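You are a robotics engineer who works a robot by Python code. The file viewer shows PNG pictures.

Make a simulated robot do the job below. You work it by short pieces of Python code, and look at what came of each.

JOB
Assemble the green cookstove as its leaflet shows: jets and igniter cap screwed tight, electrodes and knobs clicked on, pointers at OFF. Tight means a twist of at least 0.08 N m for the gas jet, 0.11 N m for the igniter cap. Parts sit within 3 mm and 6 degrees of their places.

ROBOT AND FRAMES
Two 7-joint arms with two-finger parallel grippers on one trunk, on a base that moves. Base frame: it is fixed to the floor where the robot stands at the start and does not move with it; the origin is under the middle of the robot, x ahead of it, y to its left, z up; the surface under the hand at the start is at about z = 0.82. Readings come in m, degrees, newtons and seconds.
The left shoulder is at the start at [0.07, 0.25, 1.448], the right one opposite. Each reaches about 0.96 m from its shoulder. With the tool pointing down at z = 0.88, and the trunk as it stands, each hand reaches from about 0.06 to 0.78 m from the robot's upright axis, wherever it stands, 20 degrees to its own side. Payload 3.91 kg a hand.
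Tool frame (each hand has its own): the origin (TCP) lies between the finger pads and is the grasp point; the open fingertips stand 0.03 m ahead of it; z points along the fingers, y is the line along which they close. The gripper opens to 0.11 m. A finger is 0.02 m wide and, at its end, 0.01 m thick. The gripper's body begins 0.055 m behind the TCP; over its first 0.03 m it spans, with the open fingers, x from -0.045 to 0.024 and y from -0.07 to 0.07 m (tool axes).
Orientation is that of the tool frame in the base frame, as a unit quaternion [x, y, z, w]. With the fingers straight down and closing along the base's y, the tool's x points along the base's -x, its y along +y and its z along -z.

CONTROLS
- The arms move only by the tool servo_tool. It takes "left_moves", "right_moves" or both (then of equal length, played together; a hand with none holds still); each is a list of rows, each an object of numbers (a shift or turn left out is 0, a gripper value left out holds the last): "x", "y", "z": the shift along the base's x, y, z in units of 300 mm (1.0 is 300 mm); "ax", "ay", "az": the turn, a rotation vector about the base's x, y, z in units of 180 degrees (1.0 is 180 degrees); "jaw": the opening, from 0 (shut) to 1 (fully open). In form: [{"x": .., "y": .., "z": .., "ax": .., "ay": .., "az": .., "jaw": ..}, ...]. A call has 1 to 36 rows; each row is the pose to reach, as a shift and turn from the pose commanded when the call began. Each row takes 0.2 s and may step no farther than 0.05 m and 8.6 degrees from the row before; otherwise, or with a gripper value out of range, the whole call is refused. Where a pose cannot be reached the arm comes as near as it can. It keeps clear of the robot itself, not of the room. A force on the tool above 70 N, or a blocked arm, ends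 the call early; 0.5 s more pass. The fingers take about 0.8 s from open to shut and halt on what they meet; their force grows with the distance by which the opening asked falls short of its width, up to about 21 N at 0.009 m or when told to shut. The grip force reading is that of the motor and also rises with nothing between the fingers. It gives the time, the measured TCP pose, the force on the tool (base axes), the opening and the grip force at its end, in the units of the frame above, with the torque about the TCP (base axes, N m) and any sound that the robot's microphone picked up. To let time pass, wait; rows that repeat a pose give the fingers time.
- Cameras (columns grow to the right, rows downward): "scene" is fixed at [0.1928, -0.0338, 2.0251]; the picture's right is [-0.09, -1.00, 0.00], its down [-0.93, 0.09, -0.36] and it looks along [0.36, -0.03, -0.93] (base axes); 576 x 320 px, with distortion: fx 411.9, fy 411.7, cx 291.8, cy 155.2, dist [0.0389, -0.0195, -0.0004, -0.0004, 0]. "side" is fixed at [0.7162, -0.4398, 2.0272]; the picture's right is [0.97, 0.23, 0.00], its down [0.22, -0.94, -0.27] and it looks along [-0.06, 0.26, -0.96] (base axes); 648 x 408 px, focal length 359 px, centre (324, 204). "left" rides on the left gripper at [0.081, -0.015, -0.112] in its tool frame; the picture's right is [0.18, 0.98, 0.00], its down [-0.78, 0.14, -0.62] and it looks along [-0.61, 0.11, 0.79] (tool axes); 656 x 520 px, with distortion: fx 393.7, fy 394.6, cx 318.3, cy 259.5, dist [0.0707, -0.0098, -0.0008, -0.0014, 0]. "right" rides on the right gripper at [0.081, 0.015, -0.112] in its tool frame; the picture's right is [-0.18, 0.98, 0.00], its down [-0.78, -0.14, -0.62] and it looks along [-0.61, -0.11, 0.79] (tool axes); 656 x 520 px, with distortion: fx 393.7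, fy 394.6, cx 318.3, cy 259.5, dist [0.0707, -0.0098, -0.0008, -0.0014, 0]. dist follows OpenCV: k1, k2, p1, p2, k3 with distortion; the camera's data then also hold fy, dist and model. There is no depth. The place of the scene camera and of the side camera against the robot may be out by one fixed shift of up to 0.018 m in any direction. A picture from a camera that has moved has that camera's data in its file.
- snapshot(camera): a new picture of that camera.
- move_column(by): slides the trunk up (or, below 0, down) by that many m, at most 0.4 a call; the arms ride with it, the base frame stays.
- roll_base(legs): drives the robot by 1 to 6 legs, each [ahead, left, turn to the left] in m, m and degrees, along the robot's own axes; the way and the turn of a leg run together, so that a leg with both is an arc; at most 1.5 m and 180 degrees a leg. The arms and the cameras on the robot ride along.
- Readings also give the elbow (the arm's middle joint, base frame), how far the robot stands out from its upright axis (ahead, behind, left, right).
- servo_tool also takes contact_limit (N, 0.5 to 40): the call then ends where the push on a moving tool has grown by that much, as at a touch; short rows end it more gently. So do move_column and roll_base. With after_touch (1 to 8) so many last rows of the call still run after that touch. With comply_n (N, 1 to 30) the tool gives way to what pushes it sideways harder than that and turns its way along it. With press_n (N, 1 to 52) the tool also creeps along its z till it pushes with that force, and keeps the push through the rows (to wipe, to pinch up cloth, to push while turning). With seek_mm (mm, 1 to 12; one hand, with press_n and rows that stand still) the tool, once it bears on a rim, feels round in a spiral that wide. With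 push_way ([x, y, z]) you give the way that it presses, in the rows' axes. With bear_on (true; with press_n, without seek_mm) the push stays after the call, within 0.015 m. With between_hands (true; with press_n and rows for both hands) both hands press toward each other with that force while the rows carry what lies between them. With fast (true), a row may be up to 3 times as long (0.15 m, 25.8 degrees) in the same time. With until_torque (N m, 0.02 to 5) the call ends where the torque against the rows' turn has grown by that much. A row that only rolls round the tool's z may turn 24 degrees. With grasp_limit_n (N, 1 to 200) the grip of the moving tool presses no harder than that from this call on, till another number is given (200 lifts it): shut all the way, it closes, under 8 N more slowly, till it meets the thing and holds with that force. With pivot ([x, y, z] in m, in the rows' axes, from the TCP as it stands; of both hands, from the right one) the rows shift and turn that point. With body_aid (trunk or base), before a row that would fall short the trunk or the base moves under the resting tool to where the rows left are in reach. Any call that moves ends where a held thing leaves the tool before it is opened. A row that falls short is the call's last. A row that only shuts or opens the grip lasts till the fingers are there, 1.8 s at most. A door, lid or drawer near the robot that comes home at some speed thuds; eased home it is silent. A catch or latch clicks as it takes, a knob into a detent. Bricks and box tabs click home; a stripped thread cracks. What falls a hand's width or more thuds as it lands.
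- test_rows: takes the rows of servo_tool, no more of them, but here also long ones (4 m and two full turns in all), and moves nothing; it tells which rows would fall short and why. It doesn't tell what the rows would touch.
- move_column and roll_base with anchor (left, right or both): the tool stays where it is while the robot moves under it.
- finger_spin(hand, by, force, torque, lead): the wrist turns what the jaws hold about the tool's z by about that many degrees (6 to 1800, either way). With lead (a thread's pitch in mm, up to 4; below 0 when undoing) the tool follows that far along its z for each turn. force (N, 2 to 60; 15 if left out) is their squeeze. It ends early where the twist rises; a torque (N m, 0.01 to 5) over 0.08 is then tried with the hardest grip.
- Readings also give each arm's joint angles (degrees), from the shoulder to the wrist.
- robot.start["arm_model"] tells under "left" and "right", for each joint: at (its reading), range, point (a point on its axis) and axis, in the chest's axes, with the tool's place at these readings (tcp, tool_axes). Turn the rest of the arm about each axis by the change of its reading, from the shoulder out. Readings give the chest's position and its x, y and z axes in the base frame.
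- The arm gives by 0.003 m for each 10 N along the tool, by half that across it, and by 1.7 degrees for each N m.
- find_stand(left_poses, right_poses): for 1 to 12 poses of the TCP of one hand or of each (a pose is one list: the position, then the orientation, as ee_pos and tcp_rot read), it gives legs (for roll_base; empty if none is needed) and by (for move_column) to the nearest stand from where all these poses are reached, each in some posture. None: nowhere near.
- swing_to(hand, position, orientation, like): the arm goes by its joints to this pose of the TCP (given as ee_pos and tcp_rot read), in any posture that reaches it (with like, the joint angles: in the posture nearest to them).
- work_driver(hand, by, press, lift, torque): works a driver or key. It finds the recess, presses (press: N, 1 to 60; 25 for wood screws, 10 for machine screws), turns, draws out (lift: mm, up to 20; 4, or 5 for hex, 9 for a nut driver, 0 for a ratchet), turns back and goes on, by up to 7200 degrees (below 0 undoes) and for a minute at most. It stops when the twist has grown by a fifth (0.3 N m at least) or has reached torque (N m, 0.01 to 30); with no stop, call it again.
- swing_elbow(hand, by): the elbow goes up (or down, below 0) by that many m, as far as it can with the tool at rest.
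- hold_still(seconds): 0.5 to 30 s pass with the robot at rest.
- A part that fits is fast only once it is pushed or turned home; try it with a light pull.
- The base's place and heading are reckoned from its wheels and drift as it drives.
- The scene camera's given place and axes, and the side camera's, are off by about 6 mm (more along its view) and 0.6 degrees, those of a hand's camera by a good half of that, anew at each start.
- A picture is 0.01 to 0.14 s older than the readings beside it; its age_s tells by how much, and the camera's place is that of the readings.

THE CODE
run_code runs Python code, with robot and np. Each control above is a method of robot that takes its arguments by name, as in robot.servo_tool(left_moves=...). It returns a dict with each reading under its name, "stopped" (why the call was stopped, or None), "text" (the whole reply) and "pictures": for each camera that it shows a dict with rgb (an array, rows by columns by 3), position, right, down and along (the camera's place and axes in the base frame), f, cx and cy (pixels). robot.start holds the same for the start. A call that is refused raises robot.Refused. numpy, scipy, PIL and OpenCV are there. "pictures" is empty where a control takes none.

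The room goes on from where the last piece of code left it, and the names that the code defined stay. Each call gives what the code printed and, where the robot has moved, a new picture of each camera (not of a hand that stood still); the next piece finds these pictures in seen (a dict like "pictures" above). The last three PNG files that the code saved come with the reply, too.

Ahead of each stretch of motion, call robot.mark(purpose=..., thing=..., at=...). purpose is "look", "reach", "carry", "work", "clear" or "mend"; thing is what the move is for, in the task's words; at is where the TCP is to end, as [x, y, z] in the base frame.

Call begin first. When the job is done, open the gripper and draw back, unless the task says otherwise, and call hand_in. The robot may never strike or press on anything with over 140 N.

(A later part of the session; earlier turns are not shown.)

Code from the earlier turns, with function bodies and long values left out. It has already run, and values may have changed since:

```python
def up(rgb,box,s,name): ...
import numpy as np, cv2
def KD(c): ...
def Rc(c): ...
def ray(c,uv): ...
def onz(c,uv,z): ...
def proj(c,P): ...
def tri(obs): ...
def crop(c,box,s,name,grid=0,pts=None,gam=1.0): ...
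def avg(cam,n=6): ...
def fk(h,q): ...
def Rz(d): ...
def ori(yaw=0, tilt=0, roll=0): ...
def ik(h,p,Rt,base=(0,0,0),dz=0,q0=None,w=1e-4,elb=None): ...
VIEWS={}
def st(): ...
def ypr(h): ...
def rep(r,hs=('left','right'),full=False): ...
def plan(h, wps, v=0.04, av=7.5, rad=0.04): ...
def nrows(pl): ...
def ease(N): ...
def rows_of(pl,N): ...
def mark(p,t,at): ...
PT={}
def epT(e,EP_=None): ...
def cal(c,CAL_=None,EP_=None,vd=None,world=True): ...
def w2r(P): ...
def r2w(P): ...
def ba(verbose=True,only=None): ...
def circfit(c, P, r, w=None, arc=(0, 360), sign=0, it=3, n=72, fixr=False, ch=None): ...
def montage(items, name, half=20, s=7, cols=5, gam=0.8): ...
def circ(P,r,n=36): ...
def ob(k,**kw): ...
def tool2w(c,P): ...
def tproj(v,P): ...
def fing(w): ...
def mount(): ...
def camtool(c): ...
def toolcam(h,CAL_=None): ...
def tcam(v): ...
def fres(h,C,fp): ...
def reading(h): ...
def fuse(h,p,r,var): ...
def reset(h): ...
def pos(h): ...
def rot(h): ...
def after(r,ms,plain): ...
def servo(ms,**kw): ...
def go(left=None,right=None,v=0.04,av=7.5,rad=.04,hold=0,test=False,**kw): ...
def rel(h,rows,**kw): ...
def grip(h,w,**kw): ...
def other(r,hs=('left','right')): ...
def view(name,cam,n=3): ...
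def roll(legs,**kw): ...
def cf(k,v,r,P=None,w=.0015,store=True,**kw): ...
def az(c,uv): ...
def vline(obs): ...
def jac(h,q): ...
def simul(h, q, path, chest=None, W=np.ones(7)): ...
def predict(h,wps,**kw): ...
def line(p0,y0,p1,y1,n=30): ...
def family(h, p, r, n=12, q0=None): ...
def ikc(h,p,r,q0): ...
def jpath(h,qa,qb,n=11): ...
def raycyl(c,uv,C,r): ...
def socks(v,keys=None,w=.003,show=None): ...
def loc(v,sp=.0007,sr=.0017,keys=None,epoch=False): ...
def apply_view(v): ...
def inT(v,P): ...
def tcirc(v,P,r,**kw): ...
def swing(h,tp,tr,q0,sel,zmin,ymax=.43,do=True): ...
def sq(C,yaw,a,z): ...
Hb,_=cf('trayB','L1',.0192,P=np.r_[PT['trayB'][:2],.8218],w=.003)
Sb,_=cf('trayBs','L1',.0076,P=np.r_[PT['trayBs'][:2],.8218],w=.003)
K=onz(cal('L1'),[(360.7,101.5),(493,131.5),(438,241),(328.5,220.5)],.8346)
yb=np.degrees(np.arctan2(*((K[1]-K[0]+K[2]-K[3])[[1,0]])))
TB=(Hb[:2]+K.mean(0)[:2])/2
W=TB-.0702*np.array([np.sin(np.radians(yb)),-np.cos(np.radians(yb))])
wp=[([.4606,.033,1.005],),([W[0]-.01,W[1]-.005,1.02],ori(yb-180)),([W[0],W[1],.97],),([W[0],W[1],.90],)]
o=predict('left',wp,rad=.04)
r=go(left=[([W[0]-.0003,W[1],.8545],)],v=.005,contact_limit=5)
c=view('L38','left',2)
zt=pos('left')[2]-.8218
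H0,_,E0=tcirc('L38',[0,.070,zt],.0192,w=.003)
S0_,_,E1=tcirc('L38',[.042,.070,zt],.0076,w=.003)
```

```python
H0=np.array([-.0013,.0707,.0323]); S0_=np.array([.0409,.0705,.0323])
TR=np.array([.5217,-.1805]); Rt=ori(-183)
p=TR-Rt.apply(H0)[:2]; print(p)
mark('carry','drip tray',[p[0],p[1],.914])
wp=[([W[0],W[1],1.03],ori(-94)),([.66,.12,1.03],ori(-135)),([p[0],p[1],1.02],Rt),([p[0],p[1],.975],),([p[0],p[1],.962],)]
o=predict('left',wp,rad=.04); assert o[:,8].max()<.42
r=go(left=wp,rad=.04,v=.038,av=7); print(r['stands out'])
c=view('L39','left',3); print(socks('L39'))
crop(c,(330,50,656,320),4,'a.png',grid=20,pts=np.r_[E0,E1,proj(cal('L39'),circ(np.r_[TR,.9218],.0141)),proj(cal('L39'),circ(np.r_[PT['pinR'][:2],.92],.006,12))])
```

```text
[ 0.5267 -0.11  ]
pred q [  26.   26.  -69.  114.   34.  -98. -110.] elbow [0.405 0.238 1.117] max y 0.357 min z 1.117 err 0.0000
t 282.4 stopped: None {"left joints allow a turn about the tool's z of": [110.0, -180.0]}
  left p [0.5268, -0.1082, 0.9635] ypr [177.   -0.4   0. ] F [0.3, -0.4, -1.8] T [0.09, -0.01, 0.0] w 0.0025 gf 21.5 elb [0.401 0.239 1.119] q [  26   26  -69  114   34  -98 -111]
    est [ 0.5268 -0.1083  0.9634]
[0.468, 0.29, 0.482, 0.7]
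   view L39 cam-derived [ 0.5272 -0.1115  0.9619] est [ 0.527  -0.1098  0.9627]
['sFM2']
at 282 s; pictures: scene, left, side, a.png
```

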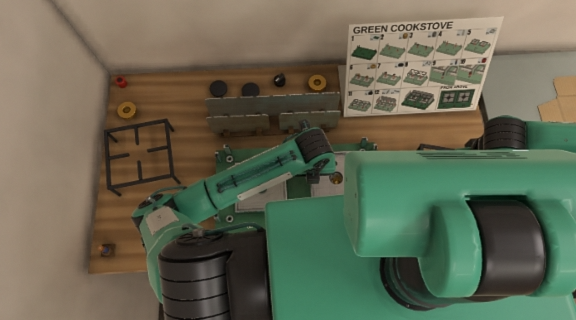

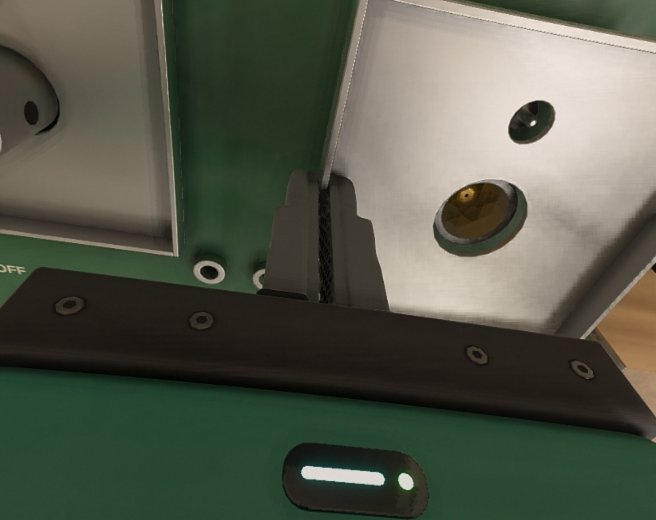

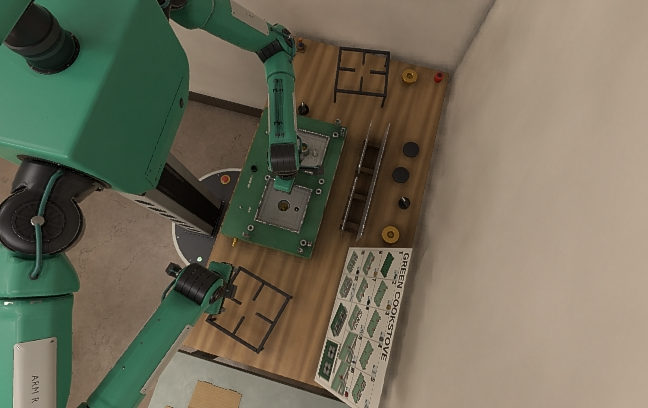

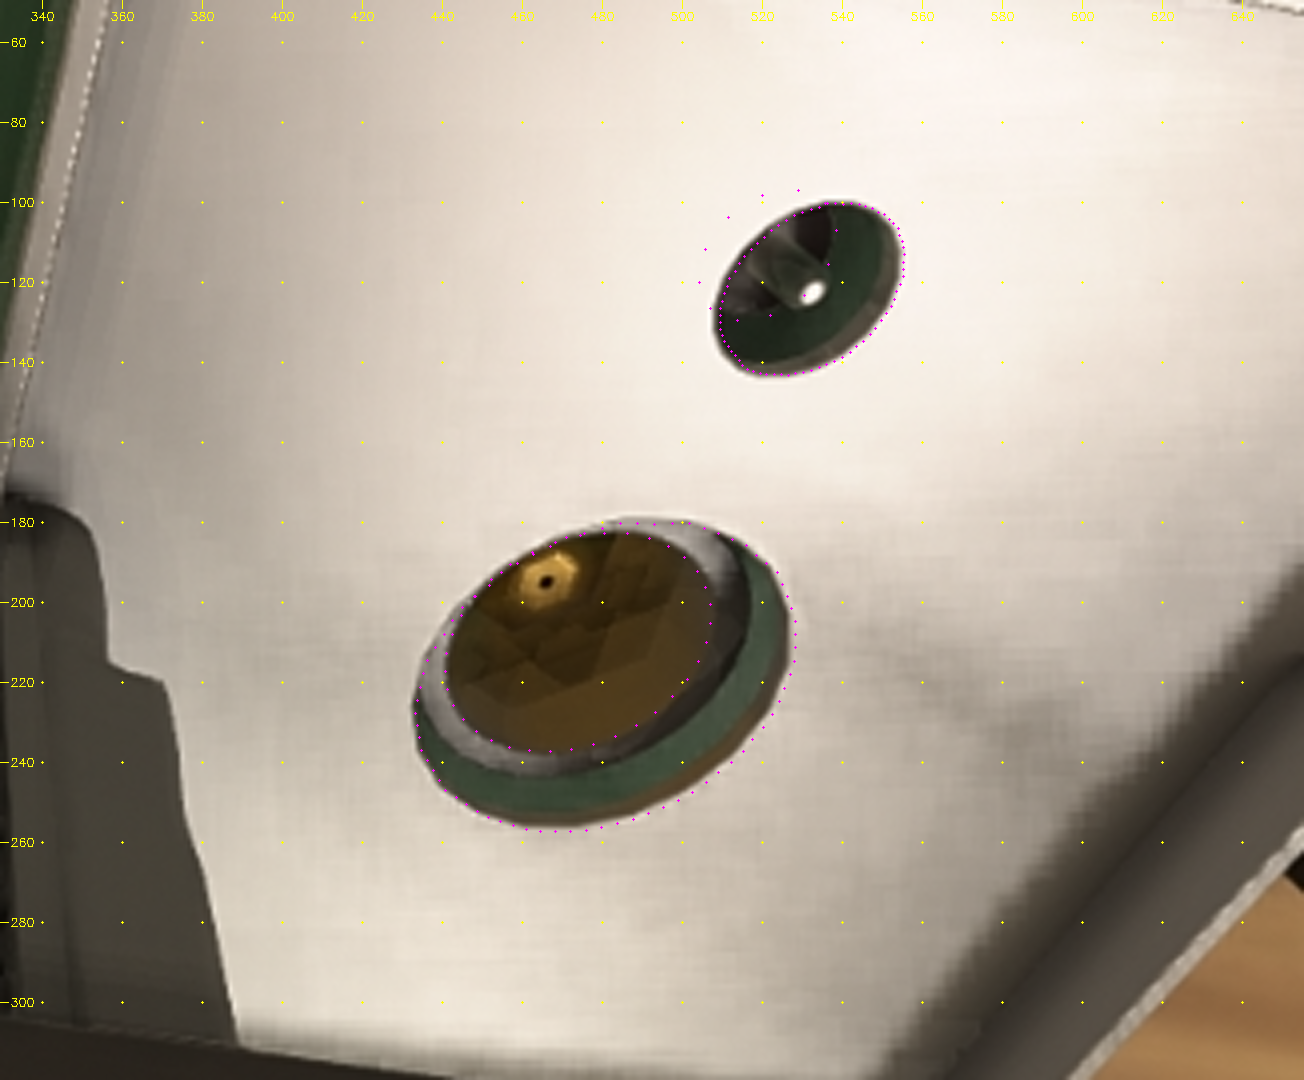

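```python
T1,_,Et=tcirc('L39',[-.001,.071,pos('left')[2]-.9218],.0141,w=.0015,ch=[0,0,1],sign=1,arc=(-150,-20),fixr=True)
d=rot('left').apply(np.r_[(T1-H0)[:2],0]); print(d); d=np.clip(d,-.0008,.0008)
r=rel('left',[(d[0],d[1],-.002),(d[0],d[1],-.005),(d[0],d[1],-.008),(d[0],d[1],-.011)]+[(d[0],d[1],-.016-.005*i) for i in range(8)],contact_limit=4)
c=view('L40','left',2)
crop(c,(330,50,656,320),4,'a.png',grid=20,pts=np.r_[E0,E1])
```

```text
in tool [-0.0014  0.0707  0.0409] r 0.01410 e 0.00013
[-0.0001  0.0001  0.    ]
t 284.3 stopped: stopped in row 7 (left hand): the force on the tool changed by as much as was asked; the commanded pose now lies on the row's line, as far along as the tool got {"left joints allow a turn about the tool's z of": [110.0, -190.0]}
  left p [0.5261, -0.1092, 0.9484] ypr [177.1  -0.4   1. ] F [0.8, -1.5, 2.0] T [-0.25, 0.01, 0.0] w 0.0029 gf 21.0 elb [0.394 0.243 1.116] q [  25   26  -69  113   33  -95 -111]
    est [ 0.5261 -0.1092  0.9484]
   view L40 cam-derived [ 0.5264 -0.11    0.9469] est [ 0.5263 -0.1096  0.9477]
at 284 s; pictures: scene, left, side, a.png
```

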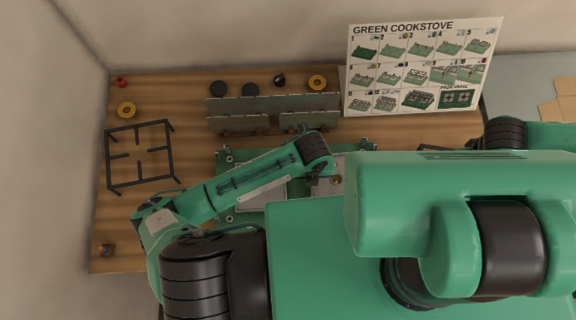

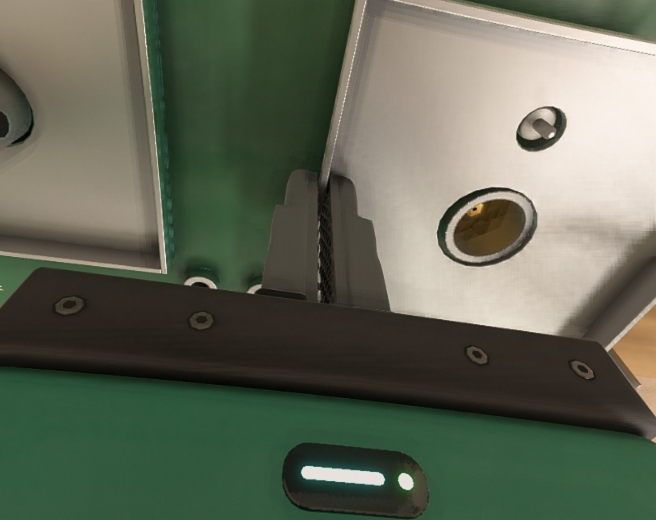

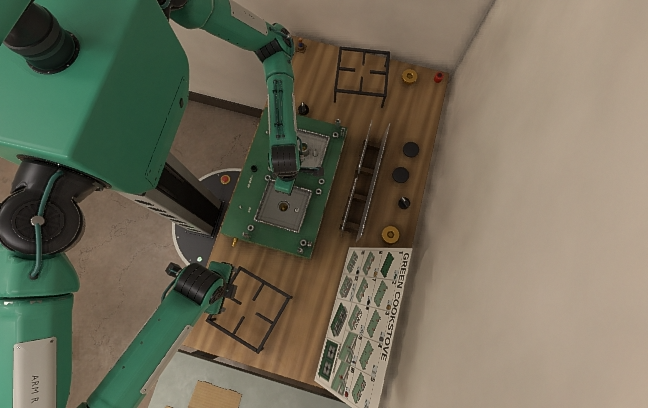

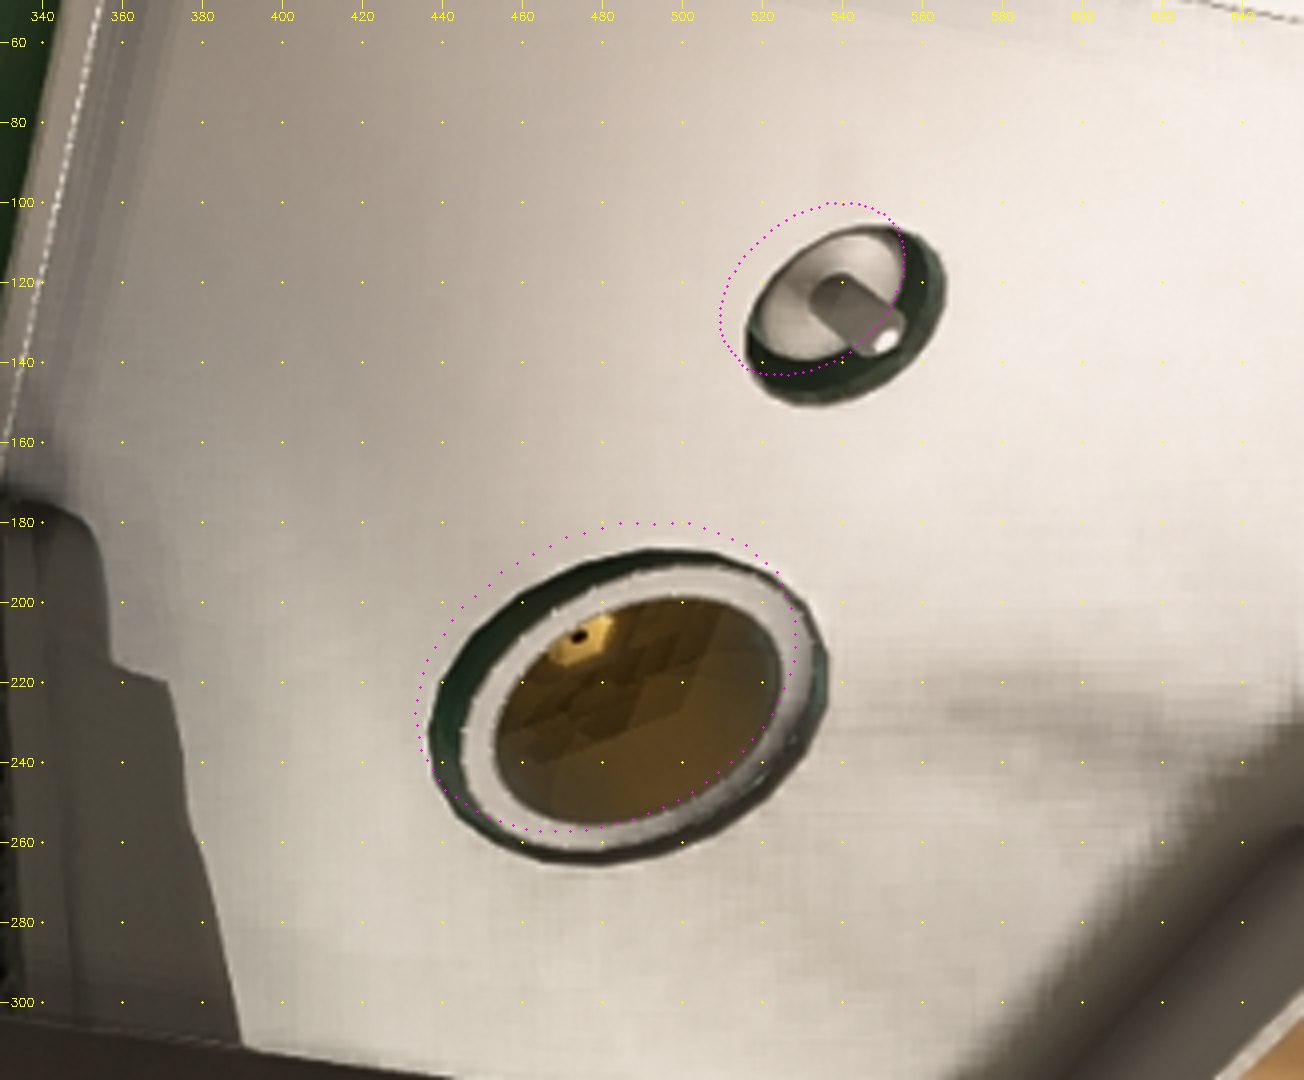

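```python
mark('mend','drip tray',[.5265,-.111,.914])
r=rel('left',[(.0002,-.0005,.003),(.0003,-.0015,.004),(.0003,-.0015,.004)])
c=view('L41','left',2)
crop(c,(330,50,656,320),4,'a.png',grid=20,pts=np.r_[E0,E1])
```

```text
t 285.0 stopped: None {"left joints allow a turn about the tool's z of": [110.0, -190.0]}
  left p [0.5256, -0.1102, 0.9506] ypr [177.1  -0.5   0.8] F [-1.0, 0.0, 1.7] T [-0.22, 0.01, -0.02] w 0.0026 gf 20.9 elb [0.4   0.24  1.116] q [  25   26  -69  113   33  -96 -111]
    est [ 0.5262 -0.1108  0.9513]
   view L41 cam-derived [ 0.5274 -0.111   0.9508] est [ 0.5265 -0.1109  0.9512]
at 285 s; pictures: scene, left, side, a.png
```

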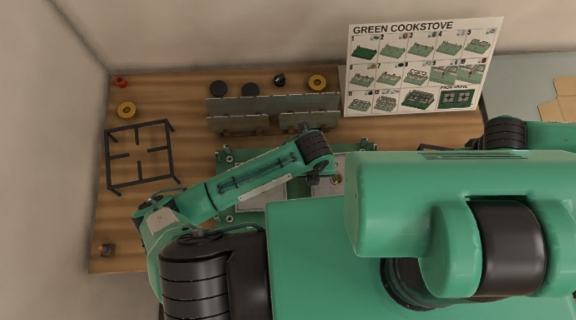

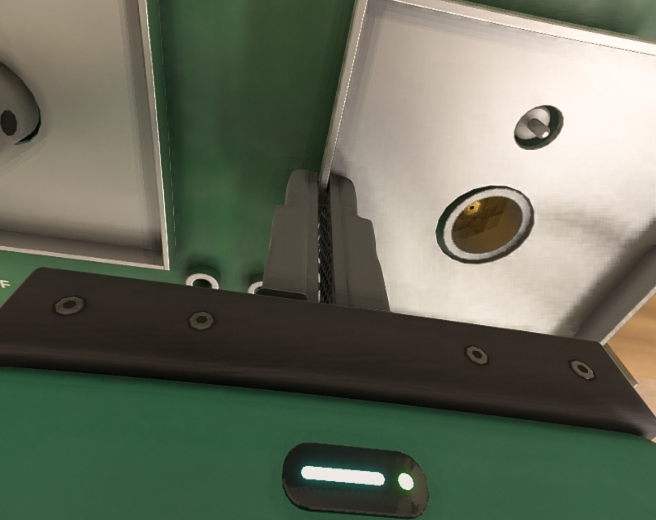

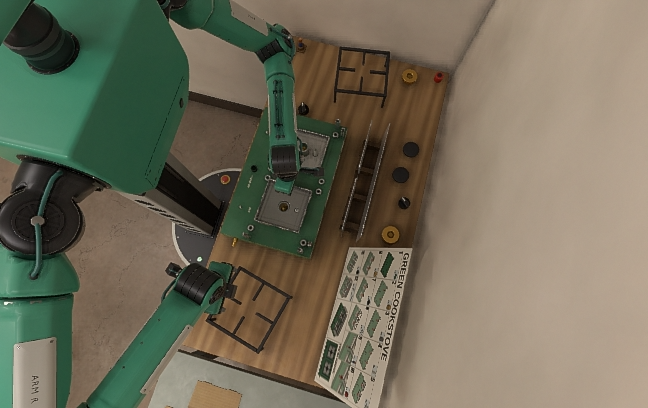

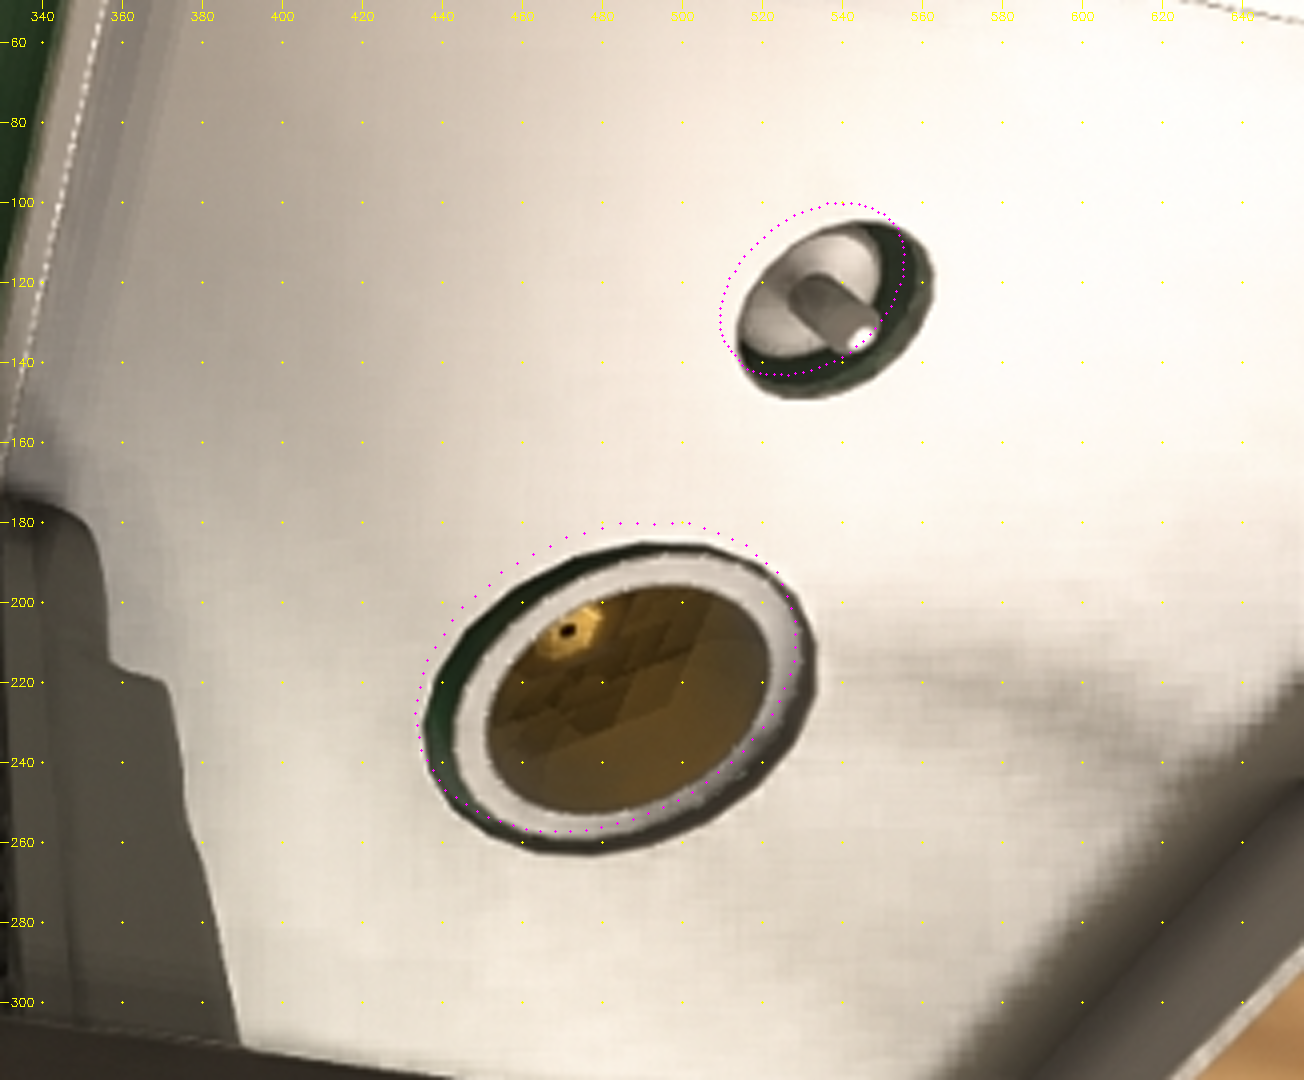

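```python
r=rel('left',[(0,.0003,.004),(0,.0005,.007),(0,.0005,.007)])
c=view('L42','left',3)
zt=pos('left')[2]-.9218
T1,_,Et=tcirc('L42',[-.001,.071,zt],.0141,w=.002,ch=[0,0,1],sign=1,arc=[(-150,-10),(10,60)])
for z in(.031,.032,.033): H1,_,Eh=tcirc('L42',[-.001,.0707,z],.0192,w=.002,sign=1); S1_,_,Es=tcirc('L42',[.041,.0707,z],.0076,w=.002,sign=1)
crop(c,(400,80,600,280),6,'a.png',grid=10,pts=np.r_[Et,Eh,Es])
print('jet',onz(tcam('L42'),(468,199),pos('left')[2]-.9068))
```

```text
t 285.7 stopped: None {"left joints allow a turn about the tool's z of": [110.0, -190.0]}
  left p [0.5268, -0.1104, 0.9575] ypr [177.3  -0.5  -0.2] F [0.2, -0.1, -1.6] T [0.1, -0.04, 0.0] w 0.0023 gf 21.4 elb [0.402 0.24  1.117] q [  26   26  -69  113   34  -98 -110]
    est [ 0.5268 -0.1104  0.9575]
   view L42 cam-derived [ 0.527  -0.112   0.9573] est [ 0.5269 -0.1112  0.9574]
in tool [-0.0019  0.071   0.0356] r 0.01452 e 0.00005
in tool [-0.0006  0.0699  0.031 ] r 0.01923 e 0.00008
in tool [0.0411 0.0698 0.031 ] r 0.00774 e 0.00004
in tool [-0.0012  0.0705  0.032 ] r 0.01936 e 0.00008
in tool [0.0408 0.0704 0.032 ] r 0.00780 e 0.00004
in tool [-0.0017  0.0711  0.033 ] r 0.01950 e 0.00008
in tool [0.0406 0.071  0.033 ] r 0.00785 e 0.00004
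jet [-0.0006  0.0709  0.0506]
at 286 s; pictures: scene, left, side, a.png
```

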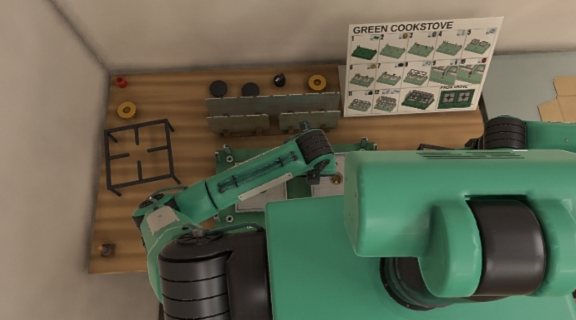

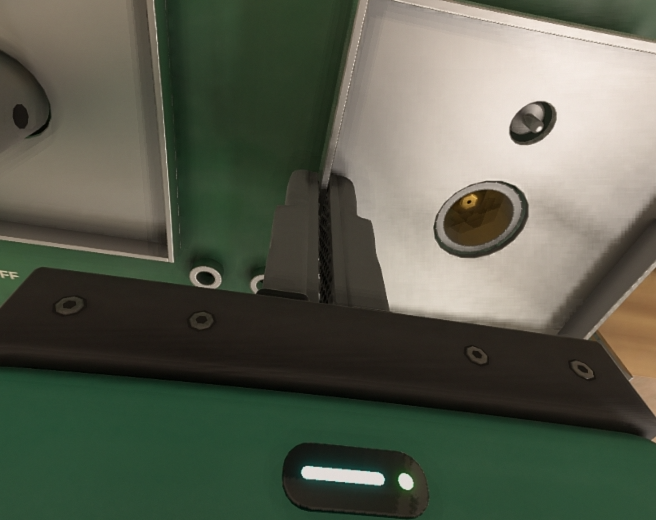

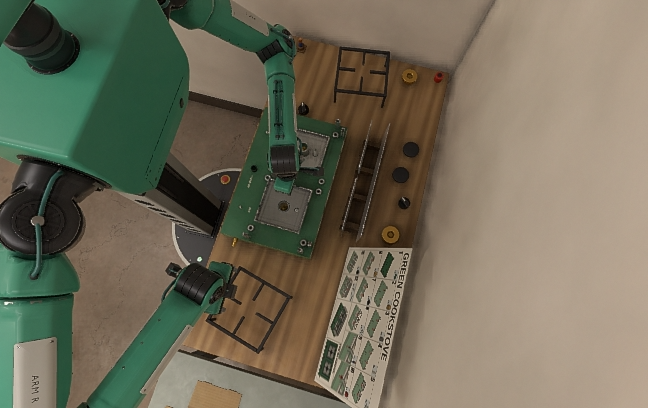

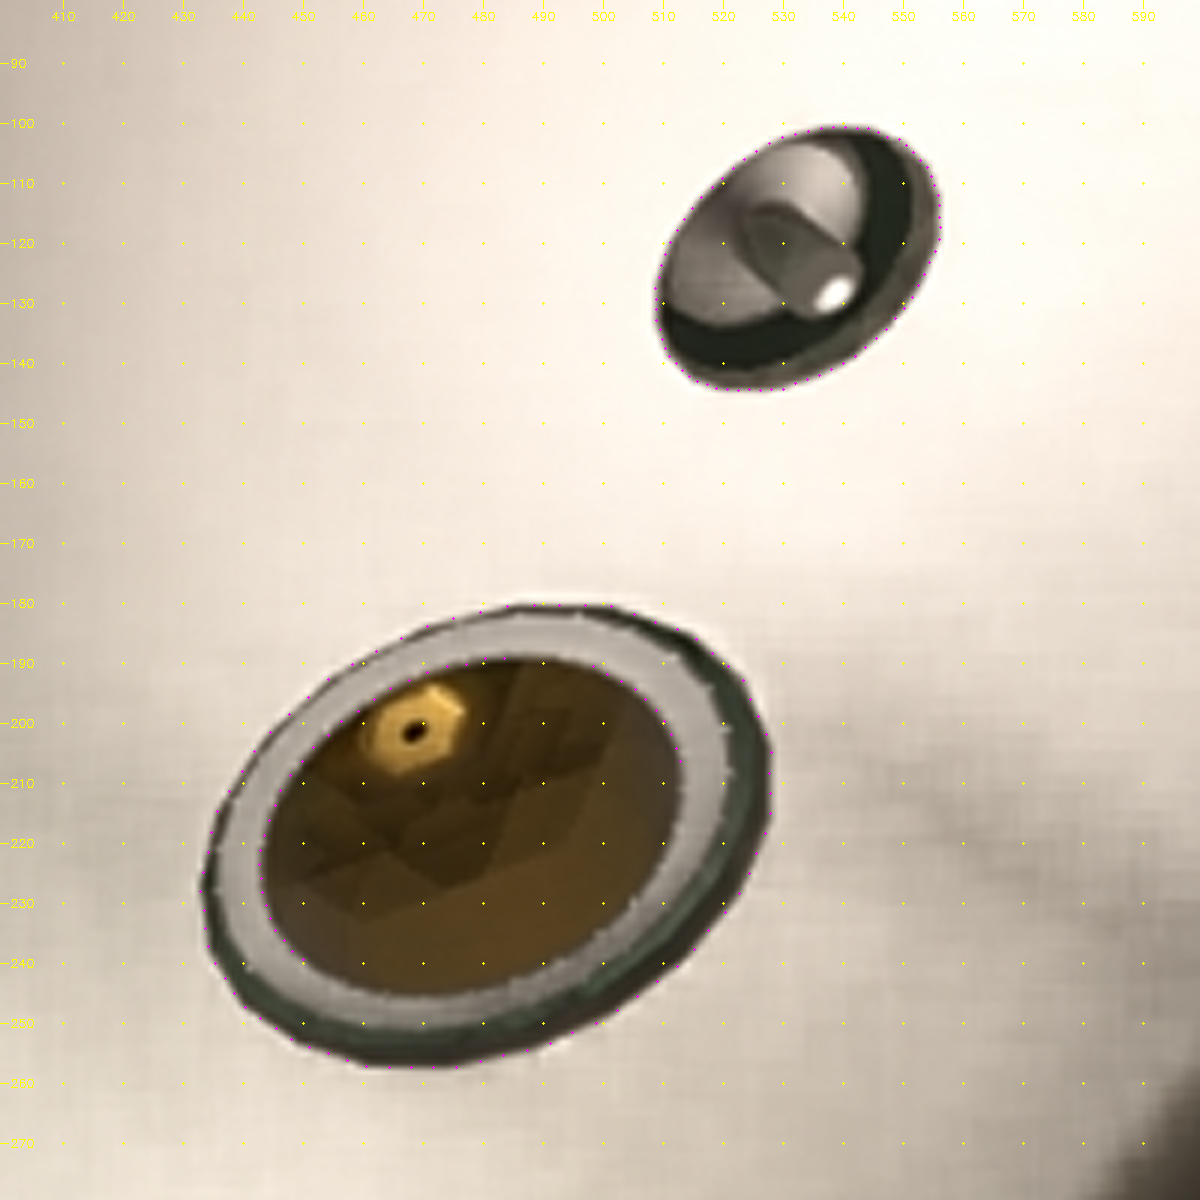

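```python
d=(-.0003,-.0003)
r=rel('left',[(d[0],d[1],-.0015*i) for i in range(1,7)]+[(d[0],d[1],-.012)]+[(d[0],d[1],-.017-.005*i) for i in range(7)],contact_limit=3)
c=view('L43','left',2)
crop(c,(330,50,656,320),4,'a.png',grid=20,pts=np.r_[E0,E1])
```

```text
t 289.2 stopped: stopped in row 14 (left hand): the force on the tool changed by as much as was asked; the commanded pose now lies on the row's line, as far along as the tool got {"left joints allow a turn about the tool's z of": [110.0, -190.0]}
  left p [0.5274, -0.1103, 0.9138] ypr [177.   -0.3   0.1] F [-0.5, -0.2, -0.3] T [0.01, -0.08, -0.02] w 0.0023 gf 20.7 elb [0.392 0.24  1.111] q [  24   25  -71  108   31  -92 -112]
    est [ 0.5274 -0.1103  0.9138]
   view L43 cam-derived [ 0.5278 -0.1114  0.9153] est [ 0.5276 -0.1109  0.9145]
at 289 s; pictures: scene, left, side, a.png
```

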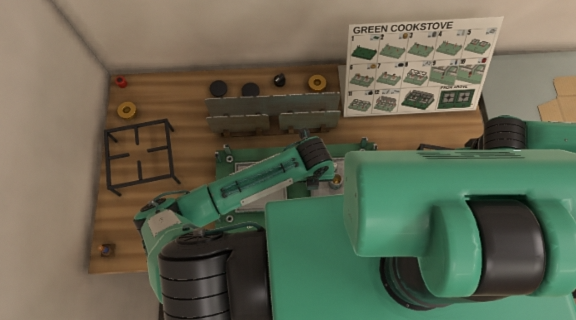

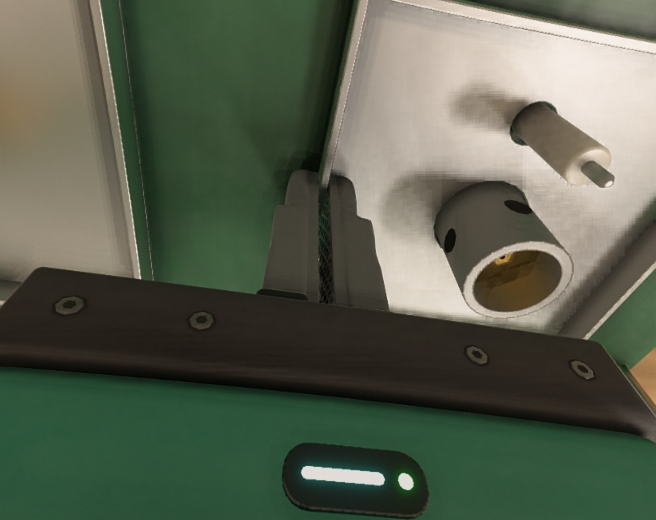

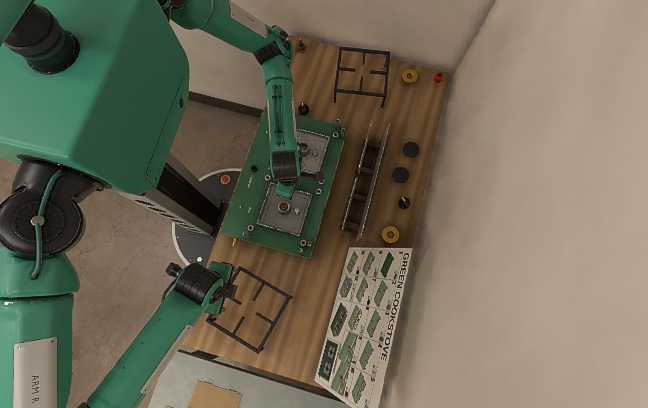

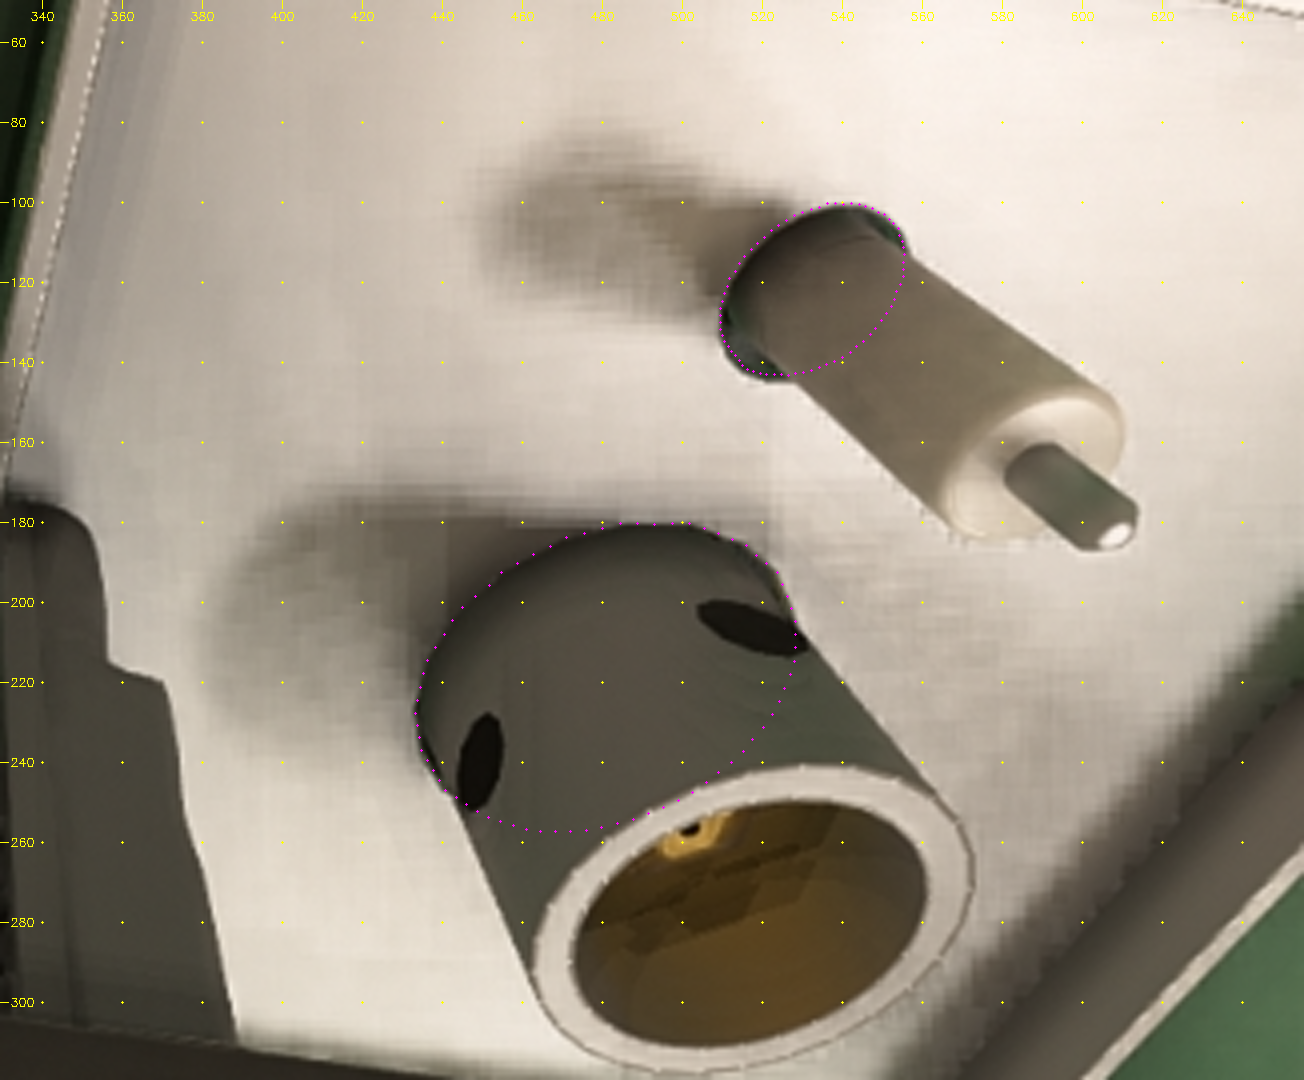

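```python
it=[]
ob('headB',S0=(317,82),D0=(390.2,234.3),R2=(521,77.5)); ob('bcapB',S0=(250.3,90.3),D0=(400.2,174.5),L1=(173.5,134.5)); ob('knobBw',S0=(277,79.5),D0=(402.8,198.3),L1=(77.5,144.5))
ob('leafTL',S0=(349.3,24.5),D0=(412,247.5)); ob('leafBL',S0=(343.7,116.5),D0=(349,247),R1=(411,220),R3=(516,173))
cf('headA','L1',.027,P=PT['headA'],w=.003); cf('headA','L0',.027,P=PT['headA'],w=.003);cf('headA','L1',.011,P=PT['headA'],w=.003,store=False)
cf('bcapA','L1',.028,P=PT['bcapA'],w=.003,sign=1,arc=(-100,100))
ba(False,only=['headA','headB','bcapA','bcapB','knobBw','leafTL','leafBL','capTop'])
montage(it,'a.png',half=45,s=4)
crop(VIEWS['R2'],(480,30,580,120),8,'b.png',grid=10)
crop(VIEWS['L25'],(560,230,656,350),8,'c.png',grid=10)
```

```text
headA L1 [0.8361 0.4378 0.8413] r 0.02823 e 0.00010 [535.9552 170.4173]
headA L0 [0.838  0.4385 0.8413] r 0.02828 e 0.00015 [352.2797 264.301 ]
headA L1 [0.836  0.4378 0.8413] r 0.01228 e 0.00011 [535.9399 170.3662]
bcapA L1 [0.8936 0.1488 0.8315] r 0.02918 e 0.00009 [269.2448 169.4688]
headA [0.8356 0.4375 0.8427] [1.1 1.2 2. ] {}
bcapA [0.8923 0.149  0.8315] [1.3 0.8 2.5] {}
capTop [0.9431 0.4617 0.8496] [1.8 2.1 3.5] {}
headB [ 0.8765 -0.1725  0.8405] [1.3 0.9 2. ] {}
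bcapB [0.8734 0.0454 0.8309] [1.  0.7 2. ] {}
knobBw [ 0.8956 -0.0438  0.8485] [1.  0.8 1.8] {}
leafTL [ 0.9032 -0.2506  1.0853] [1.6 0.9 2.6] {}
leafBL [ 0.7528 -0.2435  0.8266] [1.1 0.6 2. ] {}
at 289 s; pictures: a.png, b.png, c.png
```

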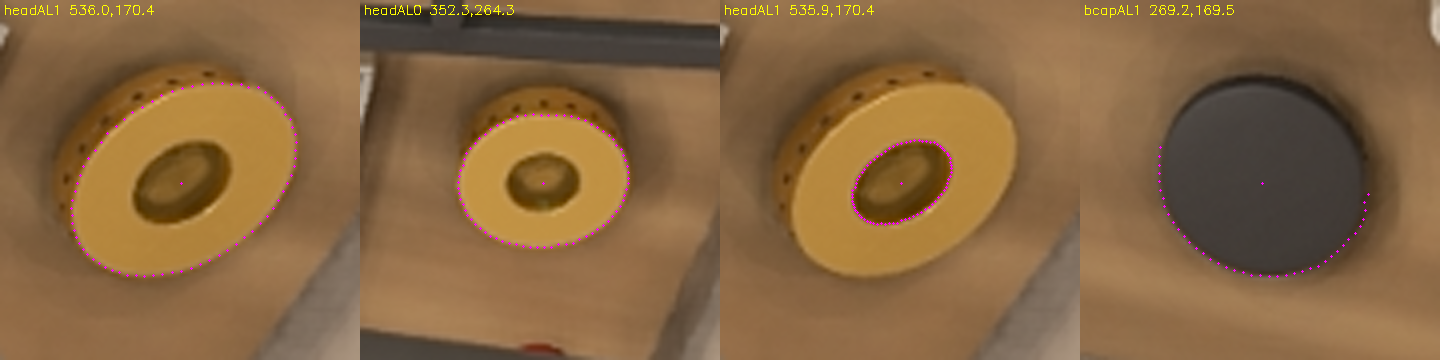

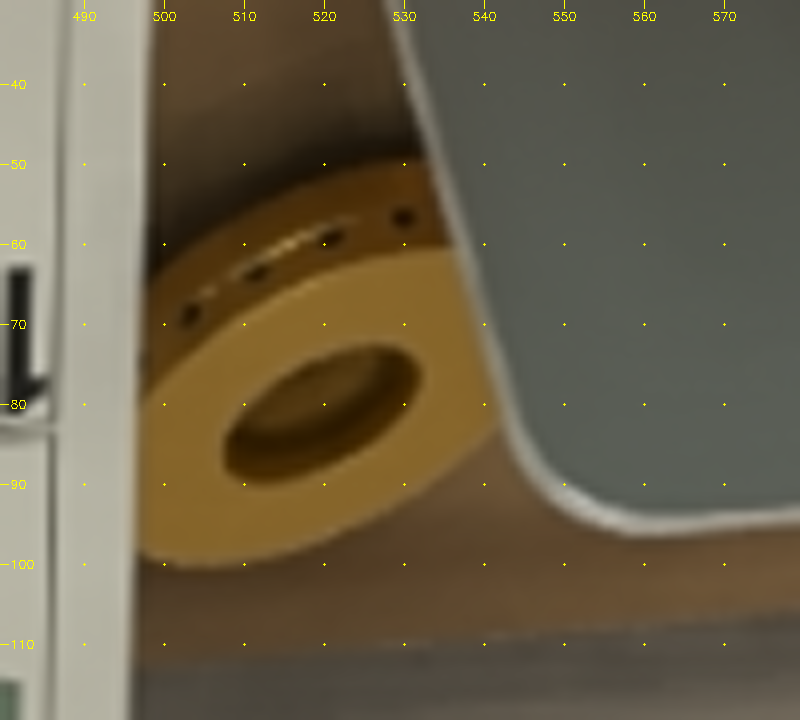

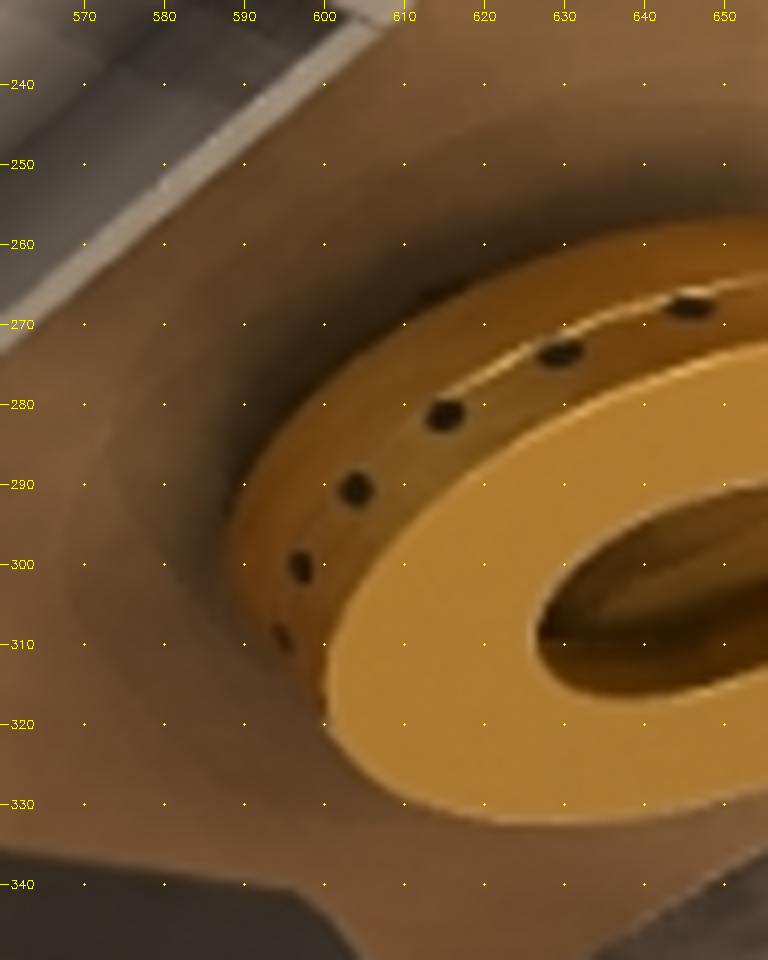

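```python
mark('clear','drip tray',[.5275,-.1105,1.0])
grip('left',.018)
HA=np.array([.836,.4378])
wp=[([.5275,-.1105,1.0],ori(-180)),([.70,.16,1.05],ori(-90),.074),([HA[0]-.01,HA[1]-.015,1.12],ori(0))]
wr=[([.56,-.48,1.20],ori(-20),.03)]
o=predict('left',wp,rad=.04); assert o[:,8].max()<.43
predict('right',wr)
go(left=wp,right=wr,rad=.04,test=True)
mark('reach','burner head',[HA[0],HA[1],.858])
r=go(left=wp,right=wr,rad=.04); print(r['stands out'])
view('L44','left',2); view('R6','right',2)
assert r['stopped'] is None
r=robot.move_column(by=-0.15); other(r); print(r['chest position'],r['stands out'])
c=view('L45','left',3); view('R7','right',2)
it=[]; cf('headA','L45',.0282,w=.003); cf('headA','L44',.0282,w=.003); montage(it,'a.png',half=70,s=5)
```

```text
t 289.8 stopped: None {"left joints allow a turn about the tool's z of": [110.0, -190.0]}
  left p [0.5273, -0.1101, 0.9142] ypr [177.1  -0.3   0.1] F [-0.4, -0.5, -0.1] T [0.01, -0.02, -0.02] w 0.0183 gf 0.0 elb [0.392 0.24  1.111] q [  24   25  -71  108   31  -92 -112]
    {'left_mean force': [-0.22, -0.29, 0.01]}
    est [ 0.5275 -0.1106  0.9144]
pred q [  46.   38.   -9.   57.   34. -103.  -14.] elbow [0.476 0.324 1.24 ] max y 0.331 min z 1.114 err 0.0000
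pred q [ 73.  73. -82. 135. -99.  88. -98.] elbow [ 0.369 -0.797  1.408] max y -0.797 min z 1.374 err 0.0000
28 left hand would fall short: row 27 (row 27: joint 7 at its end (1 is at the shoulder); short by 0.009 m and 186.0 degrees; another posture of the arm reaches the last pose; with body_aid the robot looks for a place from which the rows are in reach)
t 296.4 stopped: None {"left joints allow a turn about the tool's z of": [170.0, -220.0], "right joints allow a turn about the tool's z of": [270.0, -70.0]}
  left p [0.8245, 0.4248, 1.1203] ypr [-0.1  0.2 -0.1] F [-0.9, -0.4, -0.5] T [0.0, -0.01, 0.01] w 0.074 gf 0.0 elb [0.467 0.339 1.242] q [  45   40  -13   59   38 -103  -12]
  right p [0.5609, -0.4785, 1.1991] ypr [-19.9   0.1  -0.2] F [0.0, 0.1, 0.0] T [-0.01, -0.05, 0.0] w 0.0304 gf 0.0 elb [ 0.367 -0.794  1.408] q [ 72  74 -81 136 -99  88 -98]
    est [0.8245 0.4248 1.1203]
    est [ 0.5606 -0.479   1.1994]
[0.706, 0.29, 0.645, 0.7]
   view L44 cam-derived [0.824  0.4247 1.1193] est [0.8243 0.4247 1.1198]
   view R6 cam-derived [ 0.5611 -0.4778  1.2002] est [ 0.5608 -0.4785  1.1997]
t 298.7 stopped: None 
  left p [0.8245, 0.4237, 0.9724] ypr [-0.1  0.1 -0.1] F [0.5, 0.2, -0.1] T [0.0, -0.02, 0.01] w 0.074 gf 0.2 elb [0.47  0.338 1.094] q [  45   40  -12   59   38 -104  -12]
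  right p [0.5607, -0.4789, 1.052] ypr [-19.9   0.2  -0.4] F [-0.7, 0.7, -0.1] T [0.0, -0.01, -0.01] w 0.0304 gf 0.1 elb [ 0.368 -0.795  1.262] q [ 74  74 -82 136 -99  88 -98]
[0.173, -0.1685, 1.2955] [0.705, 0.29, 0.645, 0.7]
   view L45 cam-derived [0.8236 0.4224 0.9695] est [0.824  0.4231 0.9709]
   view R7 cam-derived [ 0.5605 -0.4792  1.0516] est [ 0.5606 -0.479   1.0518]
headA L45 [0.8355 0.4369 0.8427] r 0.02796 e 0.00006 [336.7581 137.5621]
headA L44 [0.8359 0.4387 0.8427] r 0.02803 e 0.00006 [330.3942  75.8108]
at 299 s; pictures: scene, right, left, side, a.png
```

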